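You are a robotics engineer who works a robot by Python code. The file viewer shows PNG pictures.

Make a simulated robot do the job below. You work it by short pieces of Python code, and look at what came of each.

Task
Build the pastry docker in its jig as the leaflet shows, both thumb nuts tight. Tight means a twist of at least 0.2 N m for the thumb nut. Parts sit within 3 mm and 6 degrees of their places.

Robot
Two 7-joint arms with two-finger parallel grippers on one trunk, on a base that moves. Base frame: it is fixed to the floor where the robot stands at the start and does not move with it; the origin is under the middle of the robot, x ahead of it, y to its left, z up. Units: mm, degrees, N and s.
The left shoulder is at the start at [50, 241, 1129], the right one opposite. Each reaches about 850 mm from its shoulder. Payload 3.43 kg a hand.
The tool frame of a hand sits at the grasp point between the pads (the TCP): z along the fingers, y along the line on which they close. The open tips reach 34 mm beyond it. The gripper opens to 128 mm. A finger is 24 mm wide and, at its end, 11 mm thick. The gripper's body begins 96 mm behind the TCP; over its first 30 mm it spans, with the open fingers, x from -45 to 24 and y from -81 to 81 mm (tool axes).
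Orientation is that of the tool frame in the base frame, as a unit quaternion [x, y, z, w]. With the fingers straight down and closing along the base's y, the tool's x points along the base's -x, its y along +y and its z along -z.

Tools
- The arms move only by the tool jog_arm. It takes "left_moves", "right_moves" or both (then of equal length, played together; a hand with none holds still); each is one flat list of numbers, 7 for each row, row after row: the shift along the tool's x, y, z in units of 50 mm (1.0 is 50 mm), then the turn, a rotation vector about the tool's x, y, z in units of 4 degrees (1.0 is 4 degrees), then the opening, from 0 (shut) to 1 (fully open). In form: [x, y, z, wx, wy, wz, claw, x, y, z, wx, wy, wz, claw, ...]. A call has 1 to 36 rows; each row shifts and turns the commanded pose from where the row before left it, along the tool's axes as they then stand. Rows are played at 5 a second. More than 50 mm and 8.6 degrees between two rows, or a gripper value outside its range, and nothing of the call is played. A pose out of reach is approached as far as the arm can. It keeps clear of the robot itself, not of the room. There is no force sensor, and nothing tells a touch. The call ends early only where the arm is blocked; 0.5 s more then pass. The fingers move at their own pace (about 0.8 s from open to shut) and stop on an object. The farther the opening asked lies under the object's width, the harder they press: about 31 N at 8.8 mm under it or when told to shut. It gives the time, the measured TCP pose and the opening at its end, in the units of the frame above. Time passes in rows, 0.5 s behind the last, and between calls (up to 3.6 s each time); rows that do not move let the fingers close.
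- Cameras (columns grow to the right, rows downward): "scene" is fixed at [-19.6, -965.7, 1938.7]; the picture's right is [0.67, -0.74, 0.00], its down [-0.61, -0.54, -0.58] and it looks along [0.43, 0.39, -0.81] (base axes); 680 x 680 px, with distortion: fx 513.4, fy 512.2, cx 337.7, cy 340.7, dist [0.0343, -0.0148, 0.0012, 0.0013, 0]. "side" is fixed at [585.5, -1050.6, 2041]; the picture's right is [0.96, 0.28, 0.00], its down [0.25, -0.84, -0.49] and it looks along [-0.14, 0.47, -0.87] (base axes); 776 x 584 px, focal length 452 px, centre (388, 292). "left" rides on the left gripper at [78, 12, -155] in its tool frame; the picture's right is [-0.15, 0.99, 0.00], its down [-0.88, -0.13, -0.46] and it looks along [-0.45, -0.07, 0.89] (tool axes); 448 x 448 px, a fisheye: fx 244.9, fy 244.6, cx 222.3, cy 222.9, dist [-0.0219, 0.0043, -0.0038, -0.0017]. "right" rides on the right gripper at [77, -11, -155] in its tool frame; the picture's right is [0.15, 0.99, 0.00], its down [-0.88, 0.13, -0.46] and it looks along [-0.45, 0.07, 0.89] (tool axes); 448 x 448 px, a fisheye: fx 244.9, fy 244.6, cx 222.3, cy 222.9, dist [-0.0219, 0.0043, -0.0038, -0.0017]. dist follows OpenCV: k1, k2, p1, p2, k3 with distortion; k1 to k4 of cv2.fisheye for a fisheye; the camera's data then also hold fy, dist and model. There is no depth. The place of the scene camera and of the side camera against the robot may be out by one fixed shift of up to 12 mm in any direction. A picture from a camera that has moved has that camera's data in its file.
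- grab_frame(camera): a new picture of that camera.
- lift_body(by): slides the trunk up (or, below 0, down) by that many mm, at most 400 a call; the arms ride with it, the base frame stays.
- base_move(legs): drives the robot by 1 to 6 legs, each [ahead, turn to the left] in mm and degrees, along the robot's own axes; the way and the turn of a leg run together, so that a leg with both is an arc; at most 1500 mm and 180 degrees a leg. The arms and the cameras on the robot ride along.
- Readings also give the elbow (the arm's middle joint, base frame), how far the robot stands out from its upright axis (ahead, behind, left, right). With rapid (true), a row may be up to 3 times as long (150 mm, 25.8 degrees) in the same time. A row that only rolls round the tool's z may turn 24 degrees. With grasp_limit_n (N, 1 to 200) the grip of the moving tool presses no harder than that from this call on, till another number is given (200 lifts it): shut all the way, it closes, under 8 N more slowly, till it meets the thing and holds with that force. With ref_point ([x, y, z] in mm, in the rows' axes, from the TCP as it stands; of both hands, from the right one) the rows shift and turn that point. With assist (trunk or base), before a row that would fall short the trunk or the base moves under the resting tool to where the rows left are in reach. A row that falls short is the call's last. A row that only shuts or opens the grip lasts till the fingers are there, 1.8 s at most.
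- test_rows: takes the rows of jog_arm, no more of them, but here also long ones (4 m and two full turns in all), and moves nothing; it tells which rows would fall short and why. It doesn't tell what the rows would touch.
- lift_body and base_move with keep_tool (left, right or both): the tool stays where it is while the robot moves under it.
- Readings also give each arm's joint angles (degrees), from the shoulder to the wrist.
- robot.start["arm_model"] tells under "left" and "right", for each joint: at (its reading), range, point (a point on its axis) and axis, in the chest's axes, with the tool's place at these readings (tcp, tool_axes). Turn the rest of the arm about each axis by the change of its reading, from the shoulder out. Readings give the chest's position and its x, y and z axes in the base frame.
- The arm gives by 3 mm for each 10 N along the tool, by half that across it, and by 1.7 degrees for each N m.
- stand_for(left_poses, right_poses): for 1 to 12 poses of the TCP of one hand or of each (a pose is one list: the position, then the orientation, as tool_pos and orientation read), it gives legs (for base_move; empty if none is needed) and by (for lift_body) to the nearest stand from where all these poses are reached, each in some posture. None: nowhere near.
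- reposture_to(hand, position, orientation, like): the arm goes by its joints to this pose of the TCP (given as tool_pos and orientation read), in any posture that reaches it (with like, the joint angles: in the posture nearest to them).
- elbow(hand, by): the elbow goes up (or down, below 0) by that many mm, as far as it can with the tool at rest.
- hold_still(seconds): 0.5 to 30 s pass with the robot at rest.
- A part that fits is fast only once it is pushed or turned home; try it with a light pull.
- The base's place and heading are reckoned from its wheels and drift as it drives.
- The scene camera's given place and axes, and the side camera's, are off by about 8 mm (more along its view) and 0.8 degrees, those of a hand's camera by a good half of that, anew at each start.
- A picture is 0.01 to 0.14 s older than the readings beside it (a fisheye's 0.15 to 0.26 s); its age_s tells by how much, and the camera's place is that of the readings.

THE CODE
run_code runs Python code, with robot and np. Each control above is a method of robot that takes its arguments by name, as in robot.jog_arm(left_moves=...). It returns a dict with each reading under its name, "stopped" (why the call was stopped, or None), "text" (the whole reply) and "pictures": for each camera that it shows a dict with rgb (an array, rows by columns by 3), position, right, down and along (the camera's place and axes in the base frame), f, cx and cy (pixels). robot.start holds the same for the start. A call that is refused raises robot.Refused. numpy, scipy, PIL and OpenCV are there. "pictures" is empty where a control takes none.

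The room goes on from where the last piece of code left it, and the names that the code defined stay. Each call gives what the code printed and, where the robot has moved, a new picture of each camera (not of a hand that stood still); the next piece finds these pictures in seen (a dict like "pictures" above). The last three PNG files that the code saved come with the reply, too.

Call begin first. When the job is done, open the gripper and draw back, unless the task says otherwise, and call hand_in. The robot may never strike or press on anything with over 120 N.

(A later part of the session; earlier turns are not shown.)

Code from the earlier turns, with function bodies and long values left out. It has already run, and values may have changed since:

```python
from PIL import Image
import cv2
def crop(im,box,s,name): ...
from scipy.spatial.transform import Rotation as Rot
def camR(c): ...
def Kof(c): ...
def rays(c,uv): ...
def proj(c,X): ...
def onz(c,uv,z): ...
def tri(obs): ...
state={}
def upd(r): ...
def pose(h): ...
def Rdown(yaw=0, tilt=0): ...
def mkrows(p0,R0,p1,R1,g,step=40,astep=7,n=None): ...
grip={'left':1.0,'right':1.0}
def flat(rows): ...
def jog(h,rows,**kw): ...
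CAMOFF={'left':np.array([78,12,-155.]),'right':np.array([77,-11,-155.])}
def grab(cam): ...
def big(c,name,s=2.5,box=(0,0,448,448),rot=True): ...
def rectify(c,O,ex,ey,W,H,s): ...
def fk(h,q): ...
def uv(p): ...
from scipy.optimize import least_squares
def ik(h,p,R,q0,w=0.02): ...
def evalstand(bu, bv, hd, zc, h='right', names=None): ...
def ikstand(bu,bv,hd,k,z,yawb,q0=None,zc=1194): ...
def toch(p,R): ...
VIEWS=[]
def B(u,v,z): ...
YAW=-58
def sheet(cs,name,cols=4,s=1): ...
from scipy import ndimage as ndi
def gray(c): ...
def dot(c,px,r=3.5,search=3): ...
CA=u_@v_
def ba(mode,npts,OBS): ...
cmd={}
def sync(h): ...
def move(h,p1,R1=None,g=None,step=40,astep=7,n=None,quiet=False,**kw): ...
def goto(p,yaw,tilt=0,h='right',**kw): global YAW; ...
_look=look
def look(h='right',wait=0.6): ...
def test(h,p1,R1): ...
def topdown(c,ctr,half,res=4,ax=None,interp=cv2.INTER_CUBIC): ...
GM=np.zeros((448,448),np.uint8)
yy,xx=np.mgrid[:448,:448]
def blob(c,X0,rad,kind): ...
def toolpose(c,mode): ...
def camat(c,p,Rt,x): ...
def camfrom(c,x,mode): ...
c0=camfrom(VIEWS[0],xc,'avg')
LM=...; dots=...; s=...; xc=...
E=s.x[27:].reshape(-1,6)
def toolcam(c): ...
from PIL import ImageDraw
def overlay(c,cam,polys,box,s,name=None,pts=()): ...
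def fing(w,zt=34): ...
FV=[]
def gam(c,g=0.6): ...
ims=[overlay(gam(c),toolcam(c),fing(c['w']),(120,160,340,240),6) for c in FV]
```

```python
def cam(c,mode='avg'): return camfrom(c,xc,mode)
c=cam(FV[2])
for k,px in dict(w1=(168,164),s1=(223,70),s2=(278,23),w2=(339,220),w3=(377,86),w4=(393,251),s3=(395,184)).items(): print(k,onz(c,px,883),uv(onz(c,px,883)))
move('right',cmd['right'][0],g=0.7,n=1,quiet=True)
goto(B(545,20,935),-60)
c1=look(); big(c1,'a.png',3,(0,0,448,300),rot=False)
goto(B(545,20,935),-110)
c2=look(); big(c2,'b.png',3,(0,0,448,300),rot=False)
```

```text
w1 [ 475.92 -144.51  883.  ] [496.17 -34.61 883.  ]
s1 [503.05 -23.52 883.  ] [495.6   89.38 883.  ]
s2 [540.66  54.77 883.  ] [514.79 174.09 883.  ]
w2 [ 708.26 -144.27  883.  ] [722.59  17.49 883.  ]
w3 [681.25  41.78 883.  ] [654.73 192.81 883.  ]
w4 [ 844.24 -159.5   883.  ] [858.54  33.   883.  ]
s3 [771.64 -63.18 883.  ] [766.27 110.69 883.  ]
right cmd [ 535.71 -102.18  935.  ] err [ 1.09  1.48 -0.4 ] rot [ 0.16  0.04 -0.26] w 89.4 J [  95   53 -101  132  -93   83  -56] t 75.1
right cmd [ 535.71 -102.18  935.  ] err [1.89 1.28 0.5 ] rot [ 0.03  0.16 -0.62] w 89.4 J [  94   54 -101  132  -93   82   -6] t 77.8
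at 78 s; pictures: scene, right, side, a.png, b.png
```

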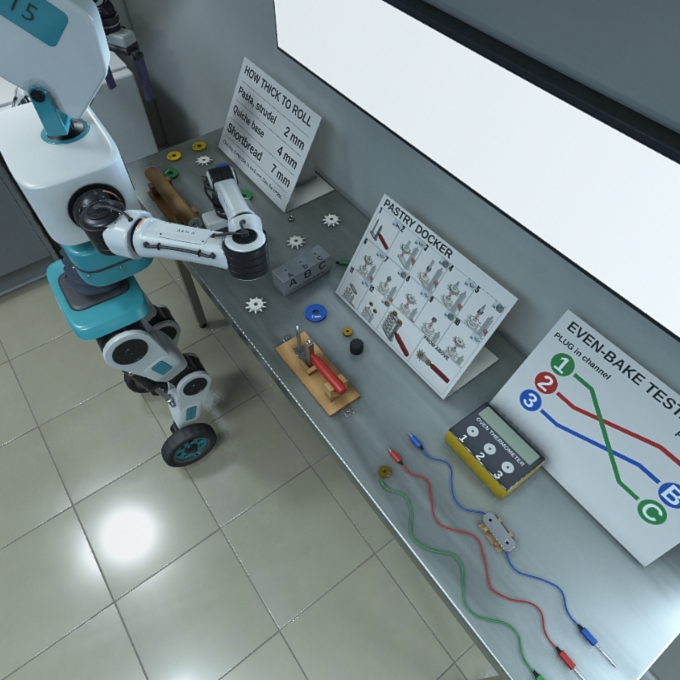

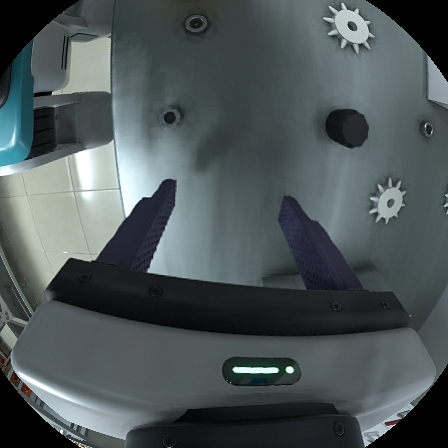

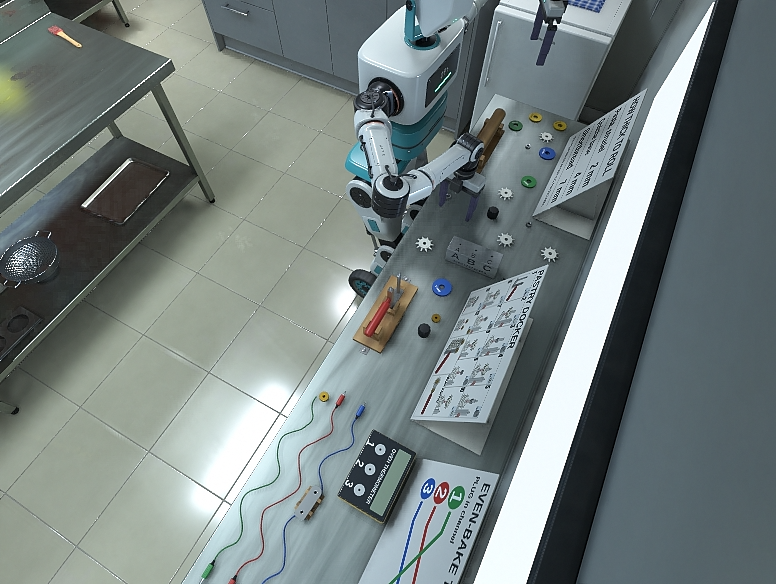

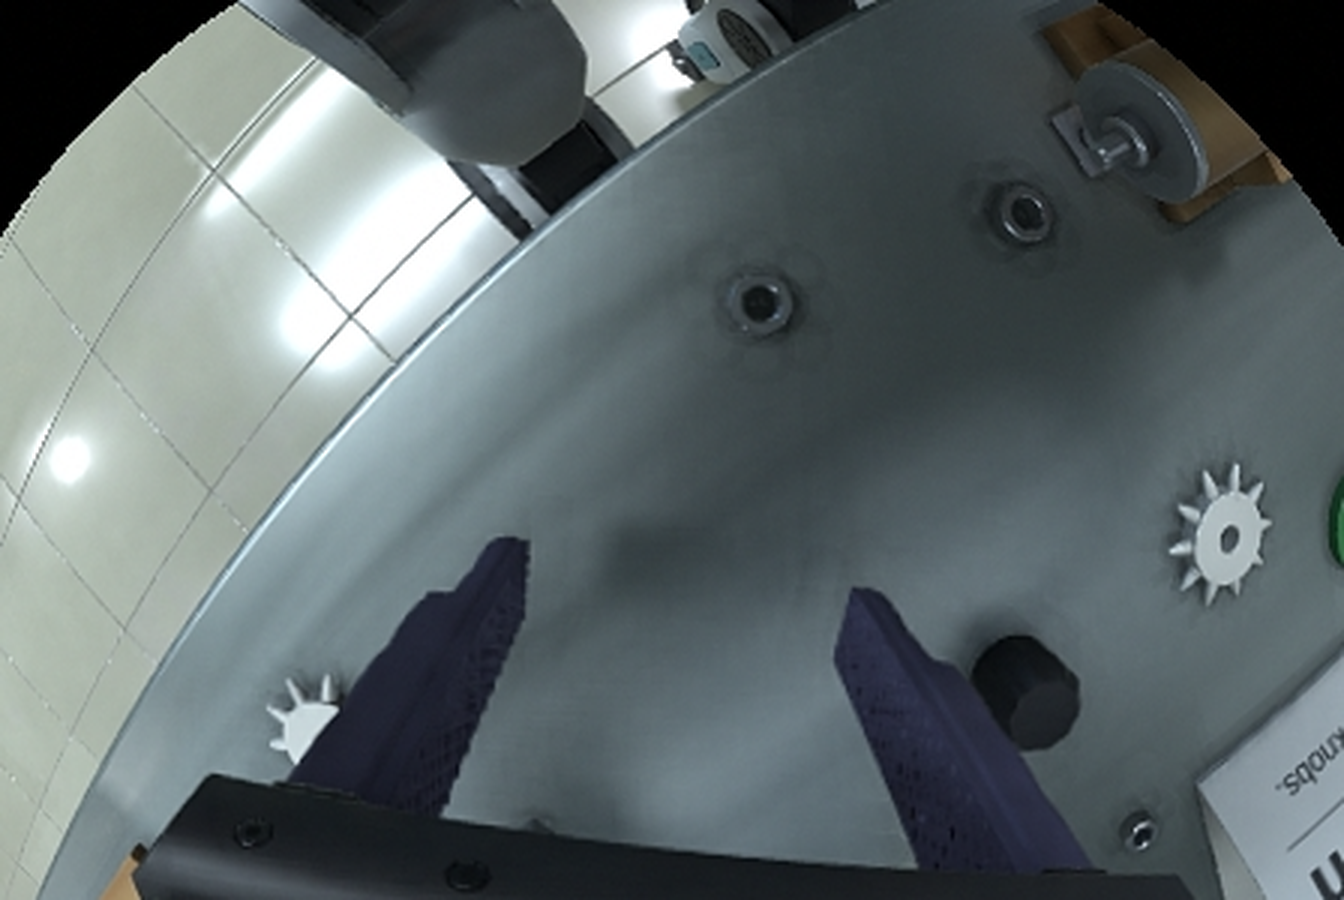

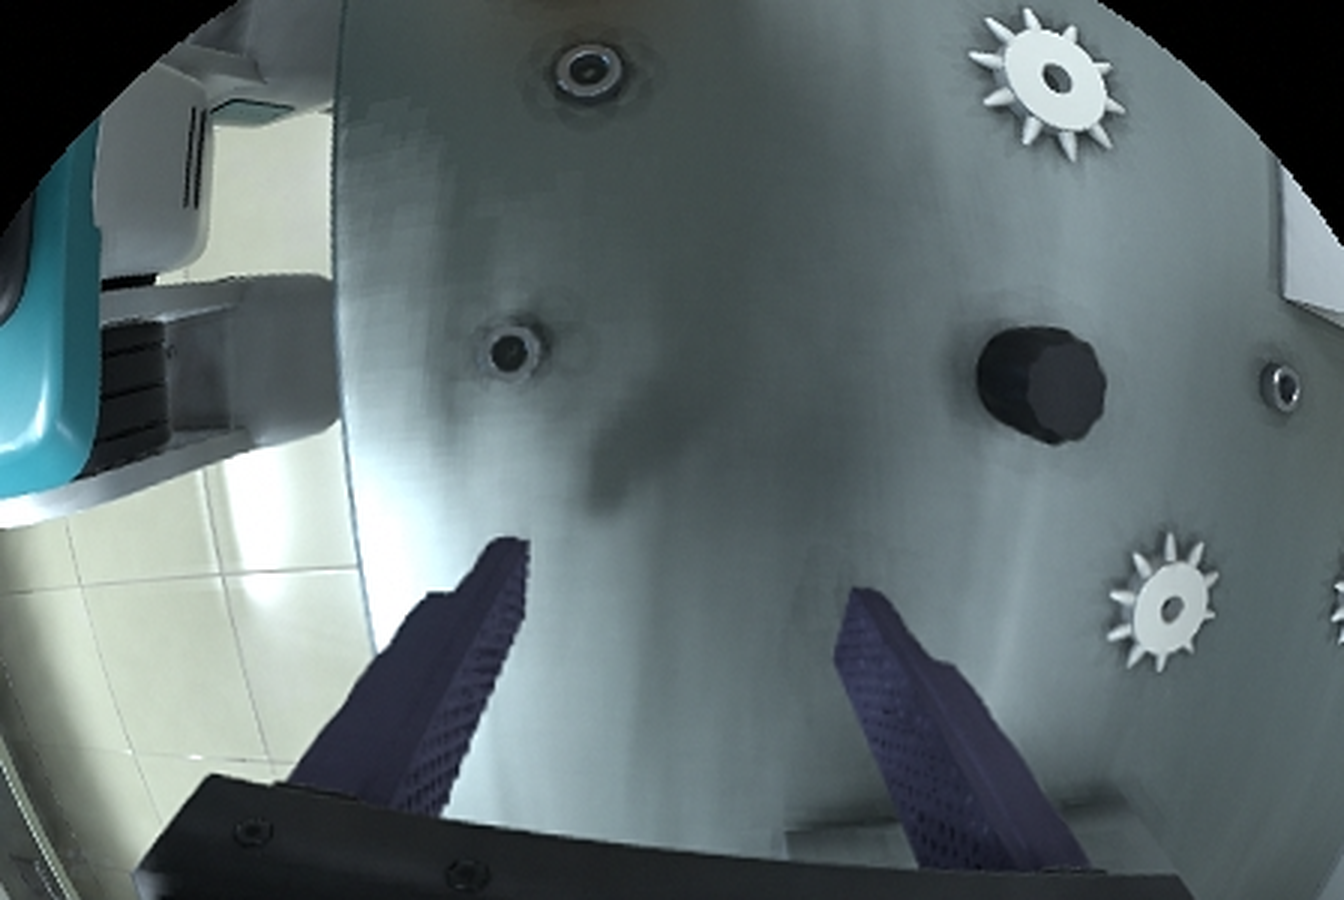

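```python
goto(B(545,0,1010),-103,step=20)
c3=look()
a,b,f=cam(c1),cam(c2),cam(FV[2])
print('s1',*tri([(a,(253,100.5)),(b,(169.7,117)),(f,(223,70.5))]))
print('w3',*tri([(a,(410,179.5)),(b,(352,25.7)),(f,(377.5,86))]))
print('w2',*tri([(b,(390.3,202.5)),(f,(339,220))]))
print('knob top',*tri([(a,(348,235)),(b,(355,128.5)),(f,(340,150))]))
print(state)
big(c3,'a.png',3,(0,0,448,300),rot=False)
```

```text
right cmd [ 531.24 -121.67 1010.  ] err [2.46 0.87 1.7 ] rot [ 0.18  0.14 -0.32] w 89.4 J [102  58 -93 132 -80  91 -18] t 79.6
s1 [501.91 -23.41 878.32] [0.69 0.44 1.1 ]
w3 [682.2   42.86 882.79] [0.29 0.24 0.52]
w2 [ 711.69 -144.6   881.24] [1.85 1.85]
knob top [659.83 -57.61 892.01] [2.14 0.78 2.02]
{'stopped': None, 'time_s': 80.2, 'left_tool_pos': [666.6, 465.8, 1149.3], 'left_orientation': [-0.131, 0.991, -0.001, 0.001], 'left_grip_width': 127.9, 'left_joint angles': [152.3, 81.2, -118.7, 117.3, 114.0, -114.8, 68.8], 'left_elbow': [493.1, 670.7, 1254.1], 'right_tool_pos': [533.5, -120.8, 1011.7], 'right_orientation': [0.784, 0.62, -0.001, -0.001], 'right_grip_width': 89.4, 'right_joint angles': [102.5, 58.0, -93.4, 132.0, -80.1, 91.1, -17.4], 'right_elbow': [363.3, -370.4, 1239.1], 'trunk travel left (down, up)': [-370.0, 31.0], 'robot x, y, heading': [266.1, 165.3, -14.6], 'stands out': [395.0, 280.0, 609.0, 553.0], 'chest position': [268.3, 167.0, 1198.8], 'chest axes': [[0.9678, -0.2518, 0.0], [0.2518, 0.9678, 0.0], [0.0, 0.0, 1.0]], 'arm_model': {'left': {'at': [132.0, 6.38, -81.8, 67.74, 127.05, -114.71, 72.89], 'range': [[-66.0, 170.0], [-23.0, 147.0], [-147.0, 147.0], [2.0, 144.0], [-164.0, 164.0], [-115.0, 115.0], [-172.0, 172.0]], 'point': [[50.0, 176.8, 0.0], [50.0, 241.2, 0.0], [118.7, 251.5, 61.8], [278.7, 255.9, 209.7], [318.1, 182.1, 260.8], [372.6, 5.0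, 346.1], [372.6, 5.0, 291.1]], 'axis': [[0.0, -1.0, 0.0], [-0.6691, 0.0, 0.7432], [-0.7386, -0.1112, -0.6649], [0.674, -0.1417, -0.725], [-0.2673, 0.8682, -0.4181], [-0.9557, -0.2942, 0.0], [0.0, 0.0001, 1.0]], 'slides': [False, False, False, False, False, False, False], 'tcp': [372.6, 5.0, 110.1], 'tool_axes': [[-1.0, 0.0, 0.0], [0.0, 1.0, -0.0001], [0.0, -0.0001, -1.0]]}, 'right': {'at': [1.01, 123.95, 37.62, 108.2, -42.94, 108.63, -142.07], 'range': [[-66.0, 170.0], [-23.0, 147.0], [-147.0, 147.0], [2.0, 144.0], [-164.0, 164.0], [-115.0, 115.0], [-172.0, 172.0]], 'point': [[50.0, -176.7, 0.0], [50.0, -241.1, 0.0], [49.1, -318.3, 51.9], [62.6, -491.5, 183.5], [139.0, -449.2, 228.1], [291.4, -330.2, 293.3], [291.4, -330.2, 238.3]], 'axis': [[0.0, -1.0, 0.0], [-0.9998, 0.0, -0.0176], [-0.0098, -0.8295, 0.5584], [-0.6218, 0.4424, 0.6462], [0.747, 0.5829, 0.3198], [-0.6155, 0.7881, 0.0011], [-0.0004, 0.0011, -1.0]], 'slides': [False, False, False, False, False, False, False], 'tcp': [291.3, -330.0, 57.3], 'tool_axes': [[-1.0, -0.001, 0.0004], [-0.001, 1.0, 0.0011], [-0.0004, 0.0011, -1.0]]}}, "right joints allow a turn about the tool's z of": [190.0, -150.0], "left joints allow a turn about the tool's z of": [240.0, -100.0]}
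at 80 s; pictures: scene, right, side, a.png
```

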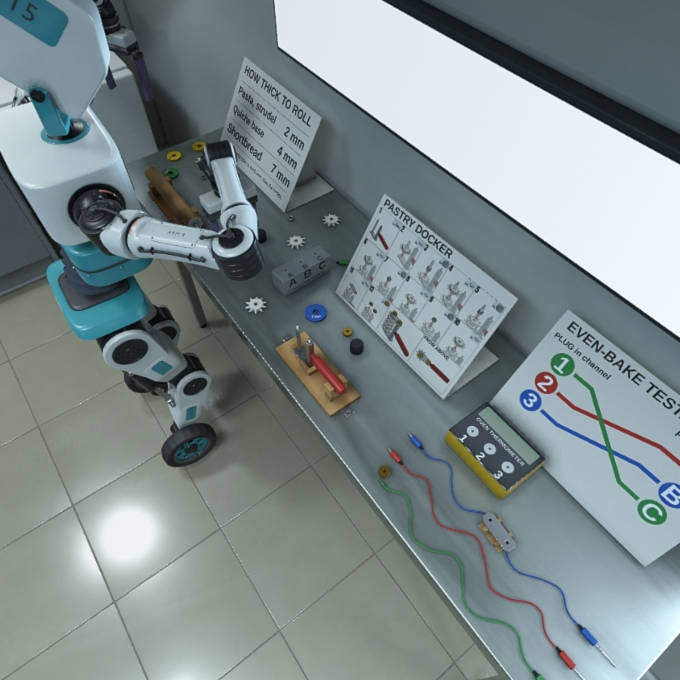

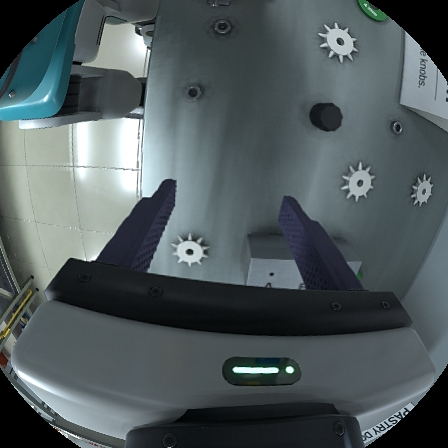

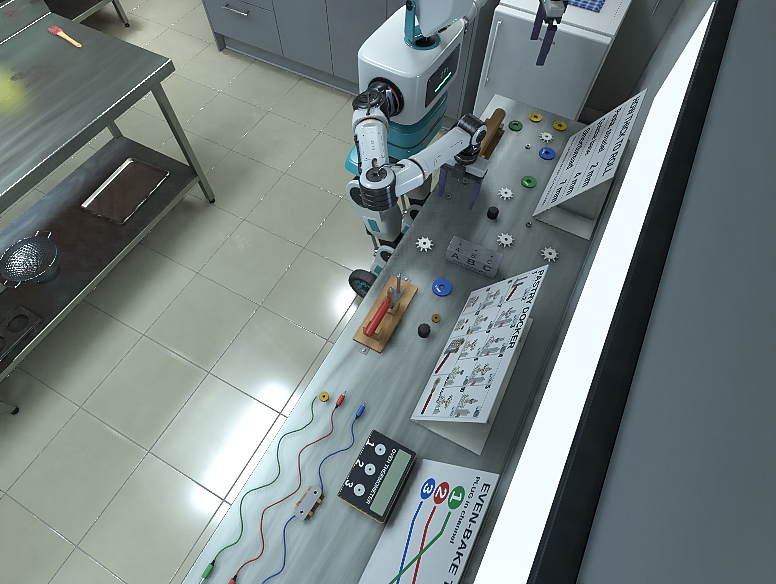

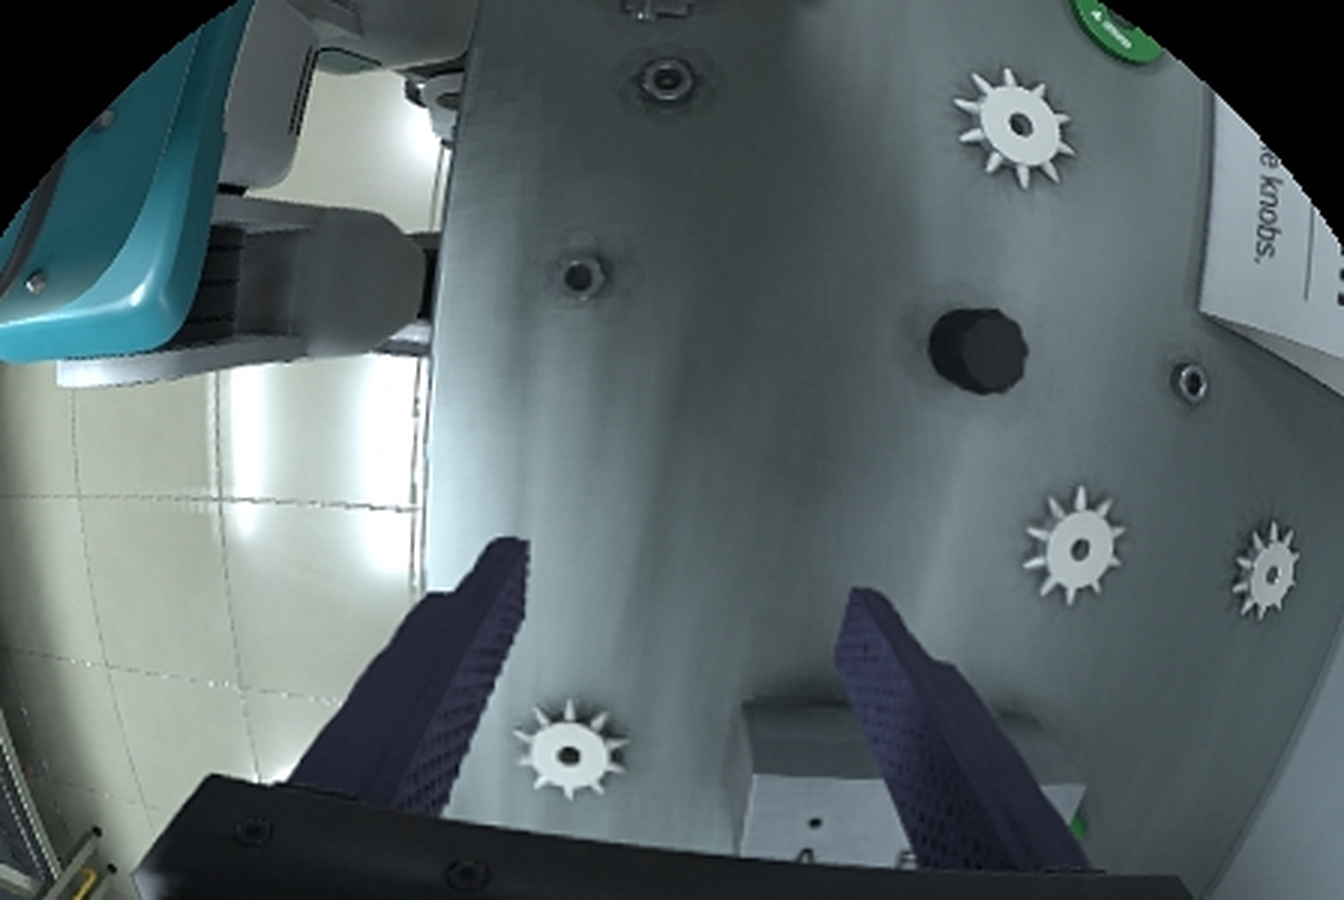

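```python
goto(B(540,-100,1085),-103,step=25)
JV=[]
for (u,v,z,yw) in [(525,-330,1085,-103),(525,-380,1075,-103),(590,-350,1075,-13),(560,-340,1075,-60)]:
    goto(B(u,v,z),yw,step=30);JV.append(look())
def zoom(c,X,half=40,s=8):
    p=proj(cam(c),X)[0].round().astype(int);x0,y0=max(0,p[0]-half),max(0,p[1]-half)
    I=np.zeros((2*half,2*half,3),np.uint8);a=c['rgb'][y0:y0+2*half,x0:x0+2*half];I[:a.shape[0],:a.shape[1]]=a
    print('origin',x0,y0,'scale',s)
    return np.array(Image.fromarray(I).resize((2*half*s,2*half*s),Image.LANCZOS))
Z=[zoom(c,B(525,-350,965),50,7) for c in JV]
Image.fromarray(np.vstack([np.hstack(Z[:2]),np.hstack(Z[2:])])).save('a.png')
```

```text
right cmd [ 504.05 -218.03 1085.  ] err [ 1.05  0.53 -0.8 ] rot [ 0.18  0.14 -0.32] w 89.4 J [110  75 -86 127 -71 106 -37] t 81.9
right cmd [ 438.08 -438.88 1085.  ] err [-1.88  0.68 -1.  ] rot [ 0.18  0.14 -0.32] w 89.4 J [105  95 -81 100 -87 114 -85] t 84.0
right cmd [ 426.91 -487.62 1075.  ] err [-0.61  1.32 -0.8 ] rot [ 0.18  0.14 -0.24] w 89.4 J [103  95 -80  91 -91 112 -96] t 85.5
right cmd [ 496.97 -472.88 1075.  ] err [-4.87  0.78  0.3 ] rot [ 0.04  0.34 -7.87] w 89.4 J [  97   85  -77   86  -91  111 -172] t 88.9
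right cmd [ 469.96 -456.44 1075.  ] err [-2.56  5.64 -1.1 ] rot [-0.5   0.29 -7.82] w 89.4 J [  95   90  -74   95  -89  111 -122] t 91.3
origin 175 139 scale 7
origin 182 99 scale 7
origin 178 71 scale 7
origin 148 114 scale 7
at 92 s; pictures: scene, right, side, a.png
```

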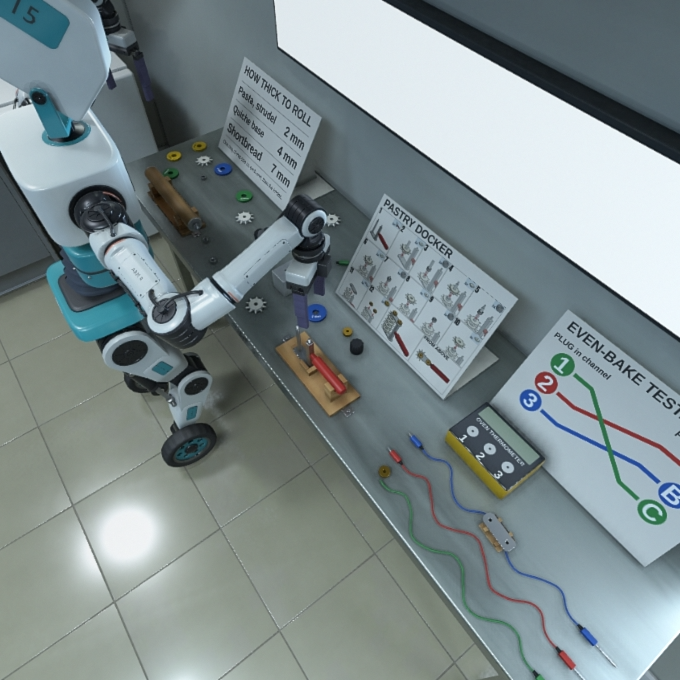

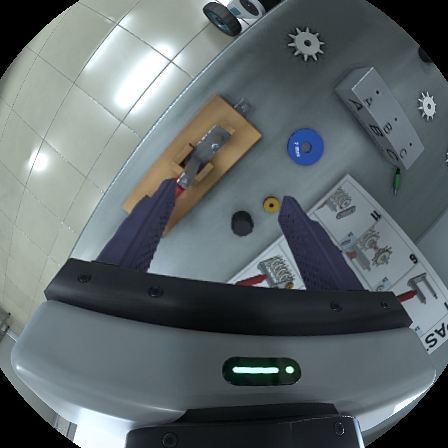

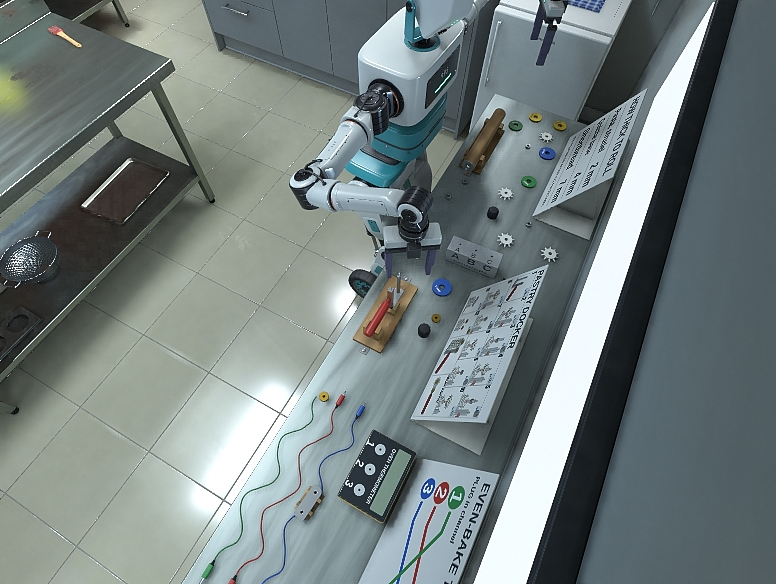

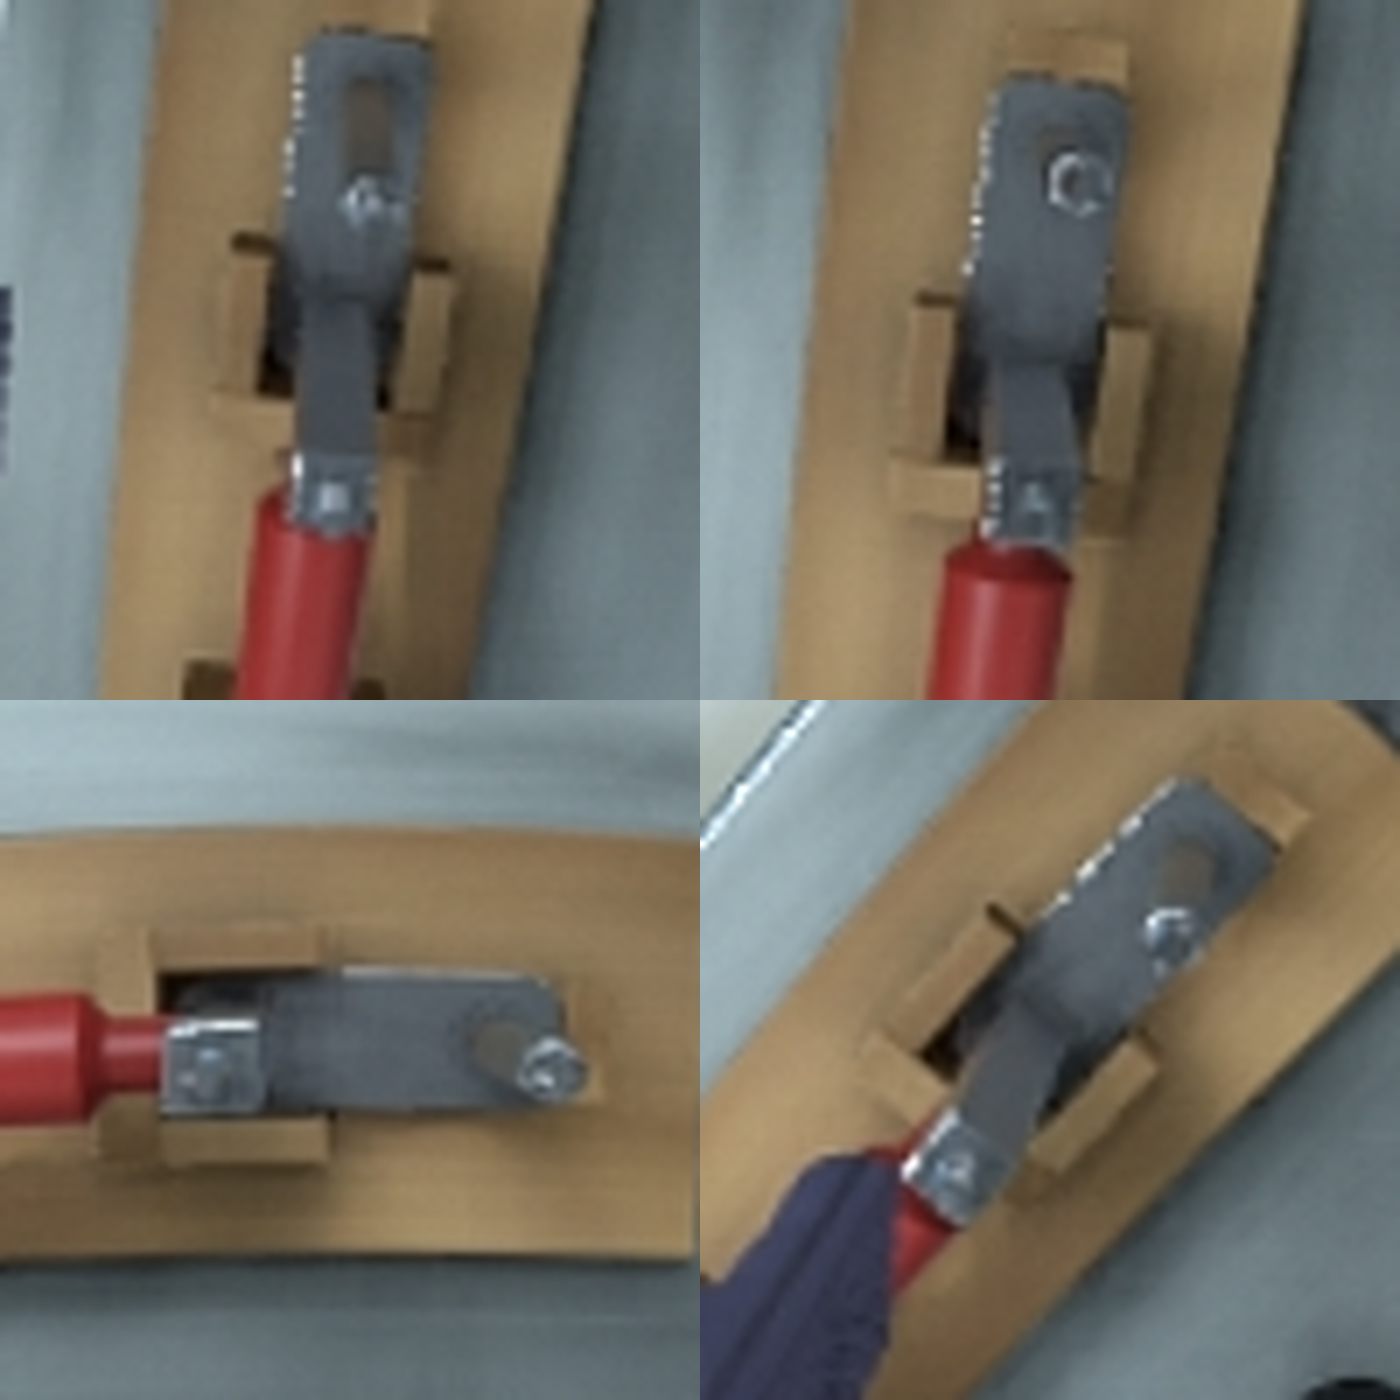

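```python
def resync(h='right'):
    c=look(h); p,R=toolpose(c,'avg') if h=='right' else pose(h); cmd[h]=(p,R); return c
_move=move
def move(h,p1,R1=None,tol=4,**kw):
    r=_move(h,p1,R1,**kw)
    p,R=pose(h);a=np.degrees(Rot.from_matrix(R@cmd[h][1].T).magnitude())
    if np.linalg.norm(p-cmd[h][0])>tol or a>2.5:
        print(r['text'][:600]); raise RuntimeError('off %s %.1f'%(p-cmd[h][0],a))
    return r
resync();YAW=-68
o=[(175,139),(182,99),(178,71),(148,114)];off=[(0,0),(700,0),(0,700),(700,700)]
def px(i,q): return ((q[0]-off[i][0]+.5)/7-.5+o[i][0],(q[1]-off[i][1]+.5)/7-.5+o[i][1])
cs=[cam(c) for c in JV]
for k,q in dict(axtop=[(366,203),(1079,183),(551,1068),(1173,937)],postshoulder=[(335,490),(1032,500),(213,1066),(955,1167)],poststud=[(333,497),(1033,503),(208,1063),(953,1170)],axbase=[(370,97),(1058,148),(497,1042),(1190,855)]).items():
    X,e=tri([(cs[i],px(i,q[i])) for i in range(4)]);print(k,X,uv(X),e)
```

```text
axtop [ 439.13 -429.91  977.67] [ 524.03 -321.02  977.67] [1.23 0.59 1.07 0.55]
postshoulder [ 429.   -477.98  978.66] [ 524.88 -370.14  978.66] [0.14 0.76 0.97 0.36]
poststud [ 428.75 -478.4   979.75] [ 524.73 -370.6   979.75] [0.33 0.46 0.6  0.36]
axbase [ 439.84 -429.    890.73] [ 524.51 -319.97  890.73] [0.52 1.12 0.9  0.97]
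at 92 s; pictures: scene, side
```

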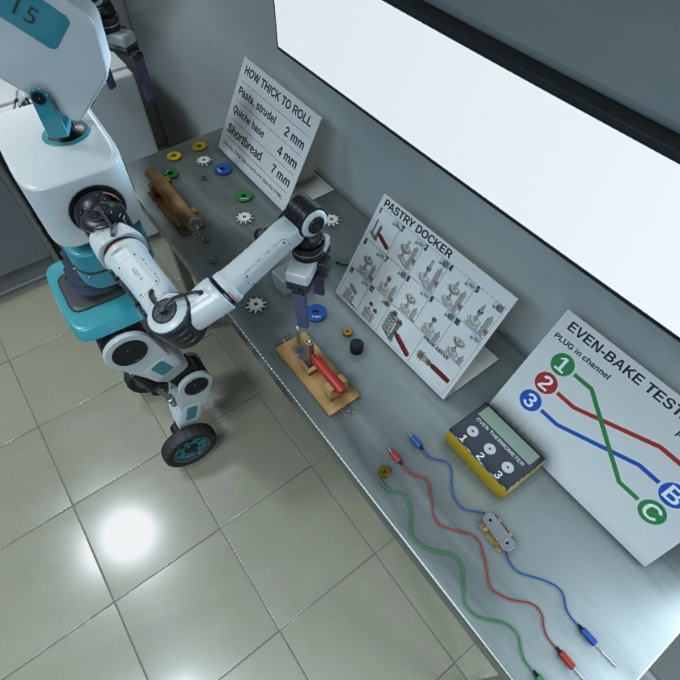

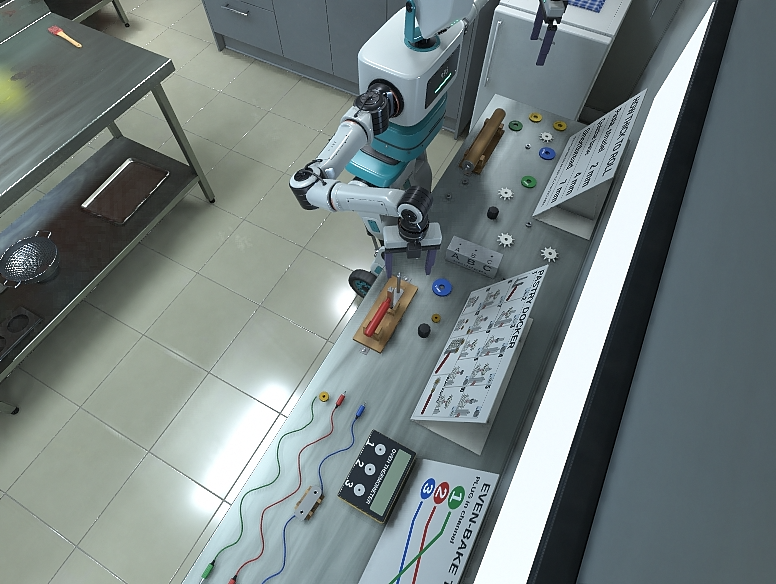

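```python
AX=np.array([439.3,-429.7,977.]);PO=np.array([428.9,-478.2,977.])
def campose(target,yaw,tilt,dist,z):
    R=Rdown(yaw,tilt);d=np.array([np.cos(np.radians(yaw)),np.sin(np.radians(yaw)),0])
    cp=np.r_[target[:2],z]-d*dist
    return cp-R@(CAMOFF['right']+xc[:3])
OV=[]
for yw,t,dist,z in [(-65,35,95,1095),(-140,35,95,1095)]:
    p=campose(AX,yw,t,dist,z);print(p,uv(p),test('right',p,Rdown(yw,t)))
    goto(p+[0,0,40],yw,t,step=25);goto(p,yw,t,step=10);OV.append(look())
    goto(p+[0,0,40],yw,t,step=25)
Z=[zoom(c,AX*.7+PO*.3-[0,0,20],80,5) for c in OV]
Image.fromarray(np.hstack(Z)).save('a.png')
```

```text
[ 477.58 -472.68 1009.44] [ 571.05 -354.14 1009.44] every row is in reach
right cmd [ 477.58 -472.68 1049.44] err [-0.48 -0.22 -1.84] rot [ 0.18  0.12 -0.03] w 89.4 J [  89  104  -78  124 -116   86 -111] t 93.9
right cmd [ 477.58 -472.68 1009.44] err [-0.58  0.98 -0.44] rot [ 0.23  0.22 -0.05] w 89.4 J [  85  105  -83  125 -121   80 -107] t 95.2
right cmd [ 477.58 -472.68 1049.44] err [-0.68 -0.12 -1.14] rot [0.44 0.13 0.07] w 89.4 J [  87  104  -77  124 -116   86 -111] t 96.6
[ 407.69 -477.8  1009.44] [ 504.07 -374.72 1009.44] every row is in reach
right cmd [ 407.69 -477.8  1049.44] err [-0.19  0.4  -0.34] rot [ 0.47 -0.19 -0.28] w 89.4 J [-10 125  -9 104 -83  90 -42] t 101.1
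right cmd [ 407.69 -477.8  1009.44] err [-1.39 -1.   -2.84] rot [ 0.28 -0.11  0.01] w 89.4 J [-15 123  -9 105 -86  86 -38] t 102.4
right cmd [ 407.69 -477.8  1049.44] err [-2.59 -0.6  -1.74] rot [ 0.32 -0.21  0.02] w 89.4 J [-10 125  -9 104 -83  90 -42] t 103.9
origin 127 39 scale 5
origin 154 40 scale 5
at 104 s; pictures: scene, right, side, a.png
```

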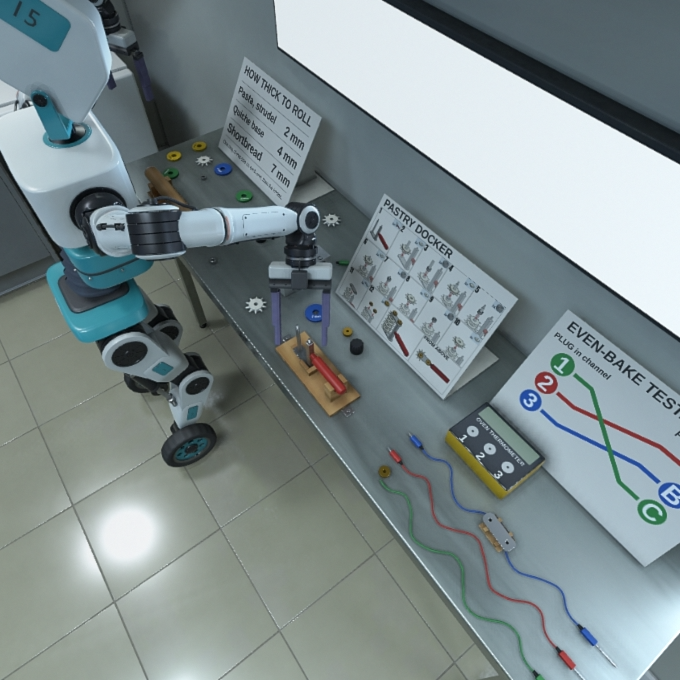

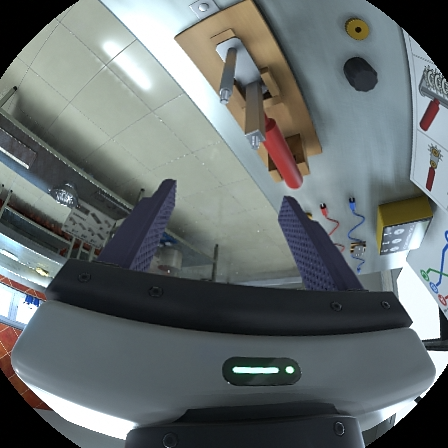

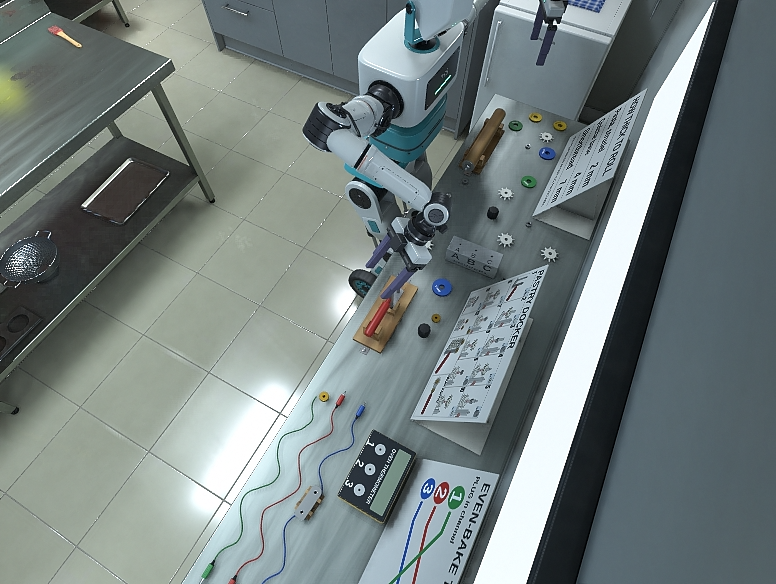

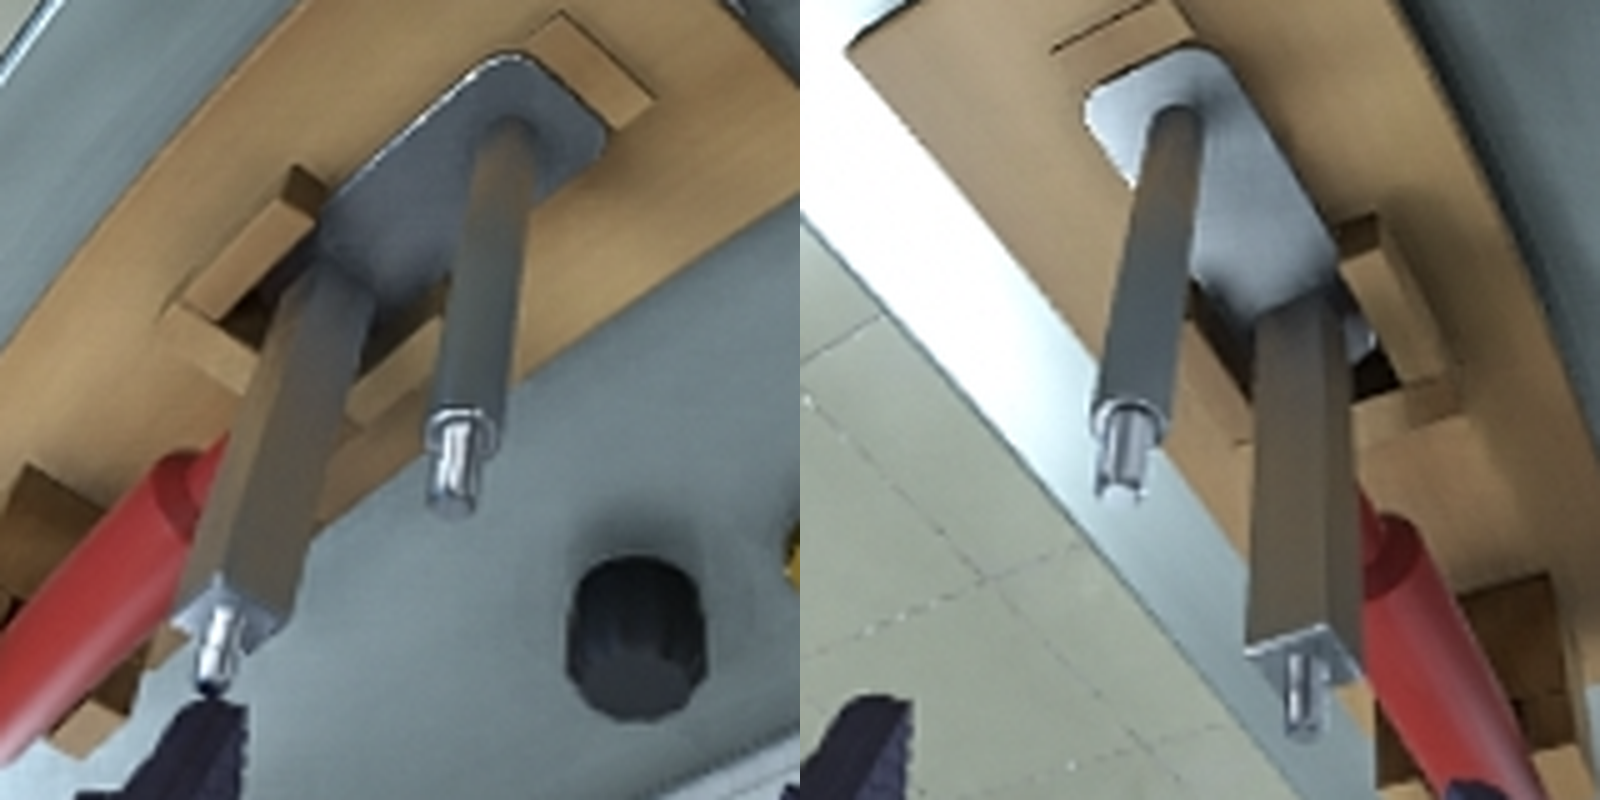

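```python
o=[(127,39),(154,40)];off=[(0,0),(800,0)]
def px(i,q,s=5): return ((q[0]-off[i][0]+.5)/s-.5+o[i][0],(q[1]-off[i][1]+.5)/s-.5+o[i][1])
cs=[cam(c) for c in OV]
for k,q in dict(axshoulder=[(463,436),(1129,424)],axtip=[(450,500),(1121,492)],axbase=[(507,138),(1176,124)],postsh=[(228,622),(1305,662)],posttip=[(211,681),(1304,728)],postc1=[(220,573),(1247,650)],postc2=[(281,623),(1328,627)]).items():
    X,e=tri([(cs[i],px(i,q[i])) for i in range(2)]);print(k,X,uv(X),e)
def ang(c,a,b): r=rays(c,[a,b]);return np.arccos(r[0]@r[1])
print('axle dia',ang(cs[0],px(0,(426,430)),px(0,(500,440)))*np.linalg.norm(cs[0]['position']-AX),ang(cs[1],px(1,(1092,418)),px(1,(1168,428)))*np.linalg.norm(cs[1]['position']-AX))
print('stud dia',ang(cs[0],px(0,(429,478)),px(0,(478,485)))*np.linalg.norm(cs[0]['position']-AX-[0,0,8]))
goto(B(524,-300,1070),-103,step=25)
```

```text
axshoulder [ 439.17 -429.21  978.66] [ 523.91 -320.33  978.66] [0.35 0.35]
axtip [ 438.94 -429.69  990.44] [ 523.79 -320.85  990.44] [0.47 0.47]
axbase [ 438.78 -429.46  888.95] [ 523.58 -320.67  888.95] [0.15 0.15]
postsh [ 429.01 -477.27  978.94] [ 524.73 -369.45  978.94] [0.18 0.18]
posttip [ 428.84 -477.3   990.55] [ 524.57 -369.52  990.55] [0.12 0.12]
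postc1 [ 424.05 -469.77  978.52] [ 518.22 -363.24  978.52] [0.52 0.52]
postc2 [ 435.83 -473.53  978.42] [ 530.54 -364.28  978.42] [0.17 0.17]
axle dia 9.054981144501319 9.157044030379055
stud dia 5.785488995146328
right cmd [ 443.8  -409.41 1070.  ] err [-0.1  -0.39 -0.6 ] rot [ 0.3  -0.2   0.02] w 89.4 J [ 25 115 -23 106 -67  88 -86] t 105.9
at 106 s; pictures: scene, right, side
```

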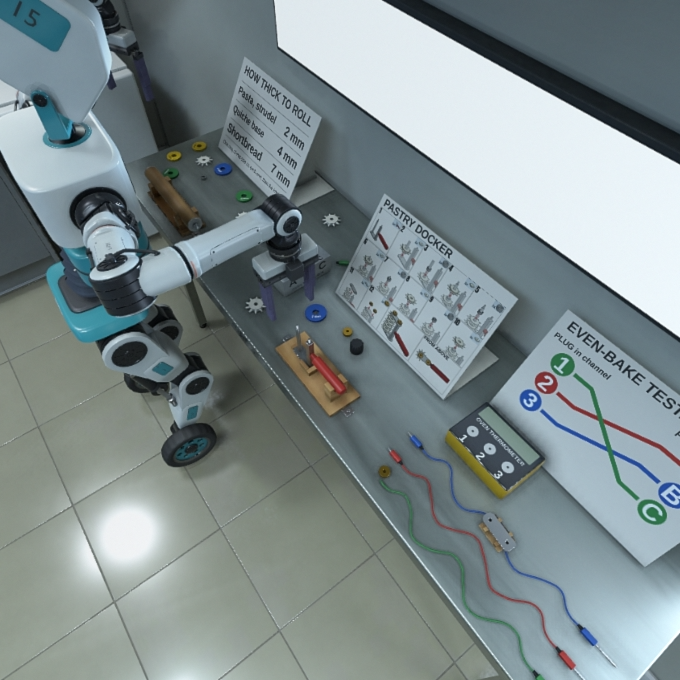

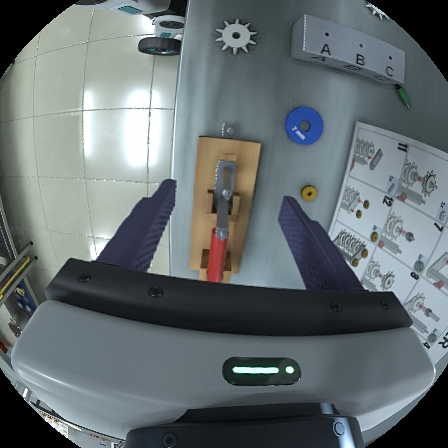

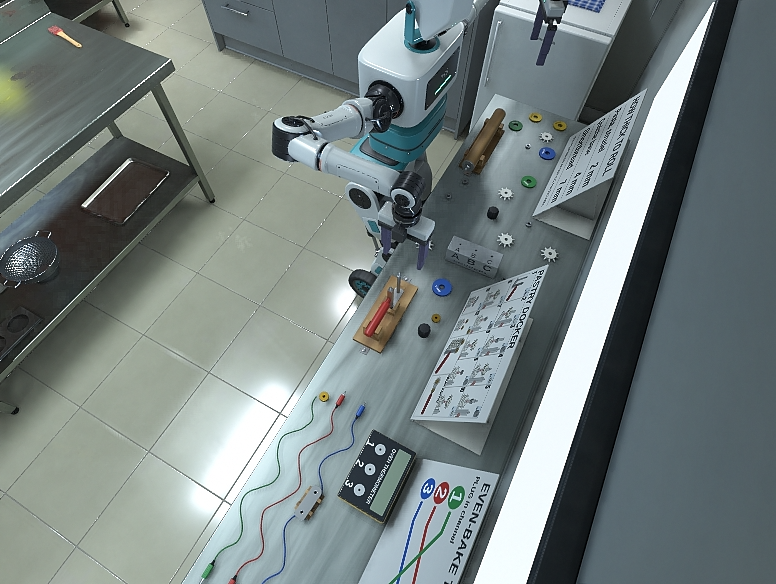

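```python
AX=np.array([439.1,-429.4,978.7]);PO=np.array([429.0,-477.4,978.7])
c=cam(look());W=onz(c,(236,36),882);print(W,uv(W))
goto(B(510,-200,1040),-103,step=25)
r=upd(robot.elbow(hand='right',by=-120));print(state['right_joint angles'],state['right_elbow'])
def tx(yaw): return Rdown(yaw)[:,0]
goto(np.r_[W[:2],1000]-tx(-103)*50,-103,step=25)
goto(np.r_[W[:2],950]-tx(-103)*50,-103,step=10);cA=look()
goto(np.r_[W[:2],950],-103,step=15);cB=look()
ims=[topdown(cam(c),W,35,10)[0] for c in (cA,cB)]
Image.fromarray(np.hstack(ims)).save('a.png')
```

```text
[ 470.67 -229.33  882.  ] [ 509.99 -118.47  882.  ]
right cmd [ 452.48 -308.81 1040.  ] err [-1.68 -1.49  0.4 ] rot [ 0.25  0.05 -0.07] w 89.4 J [ 23 114 -18 126 -68  82 -66] t 108.0
[71.8, 95.4, -53.6, 125.0, -77.5, 103.9, -59.8] [166.9, -377.5, 1201.2]
right cmd [ 459.42 -278.05 1000.  ] err [-1.22 -0.15 -0.2 ] rot [ 0.2   0.3  -0.07] w 89.4 J [ 67  94 -58 131 -82  96 -53] t 111.6
right cmd [ 459.42 -278.05  950.  ] err [ 0.08 -0.45  0.9 ] rot [ 0.27  0.21 -0.07] w 89.4 J [ 62  95 -63 132 -89  88 -54] t 112.9
right cmd [ 470.67 -229.33  950.  ] err [-0.57  1.43  0.2 ] rot [ 0.18  0.14 -0.07] w 89.4 J [ 62  86 -61 137 -91  91 -42] t 114.7
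at 115 s; pictures: scene, right, side, a.png
```

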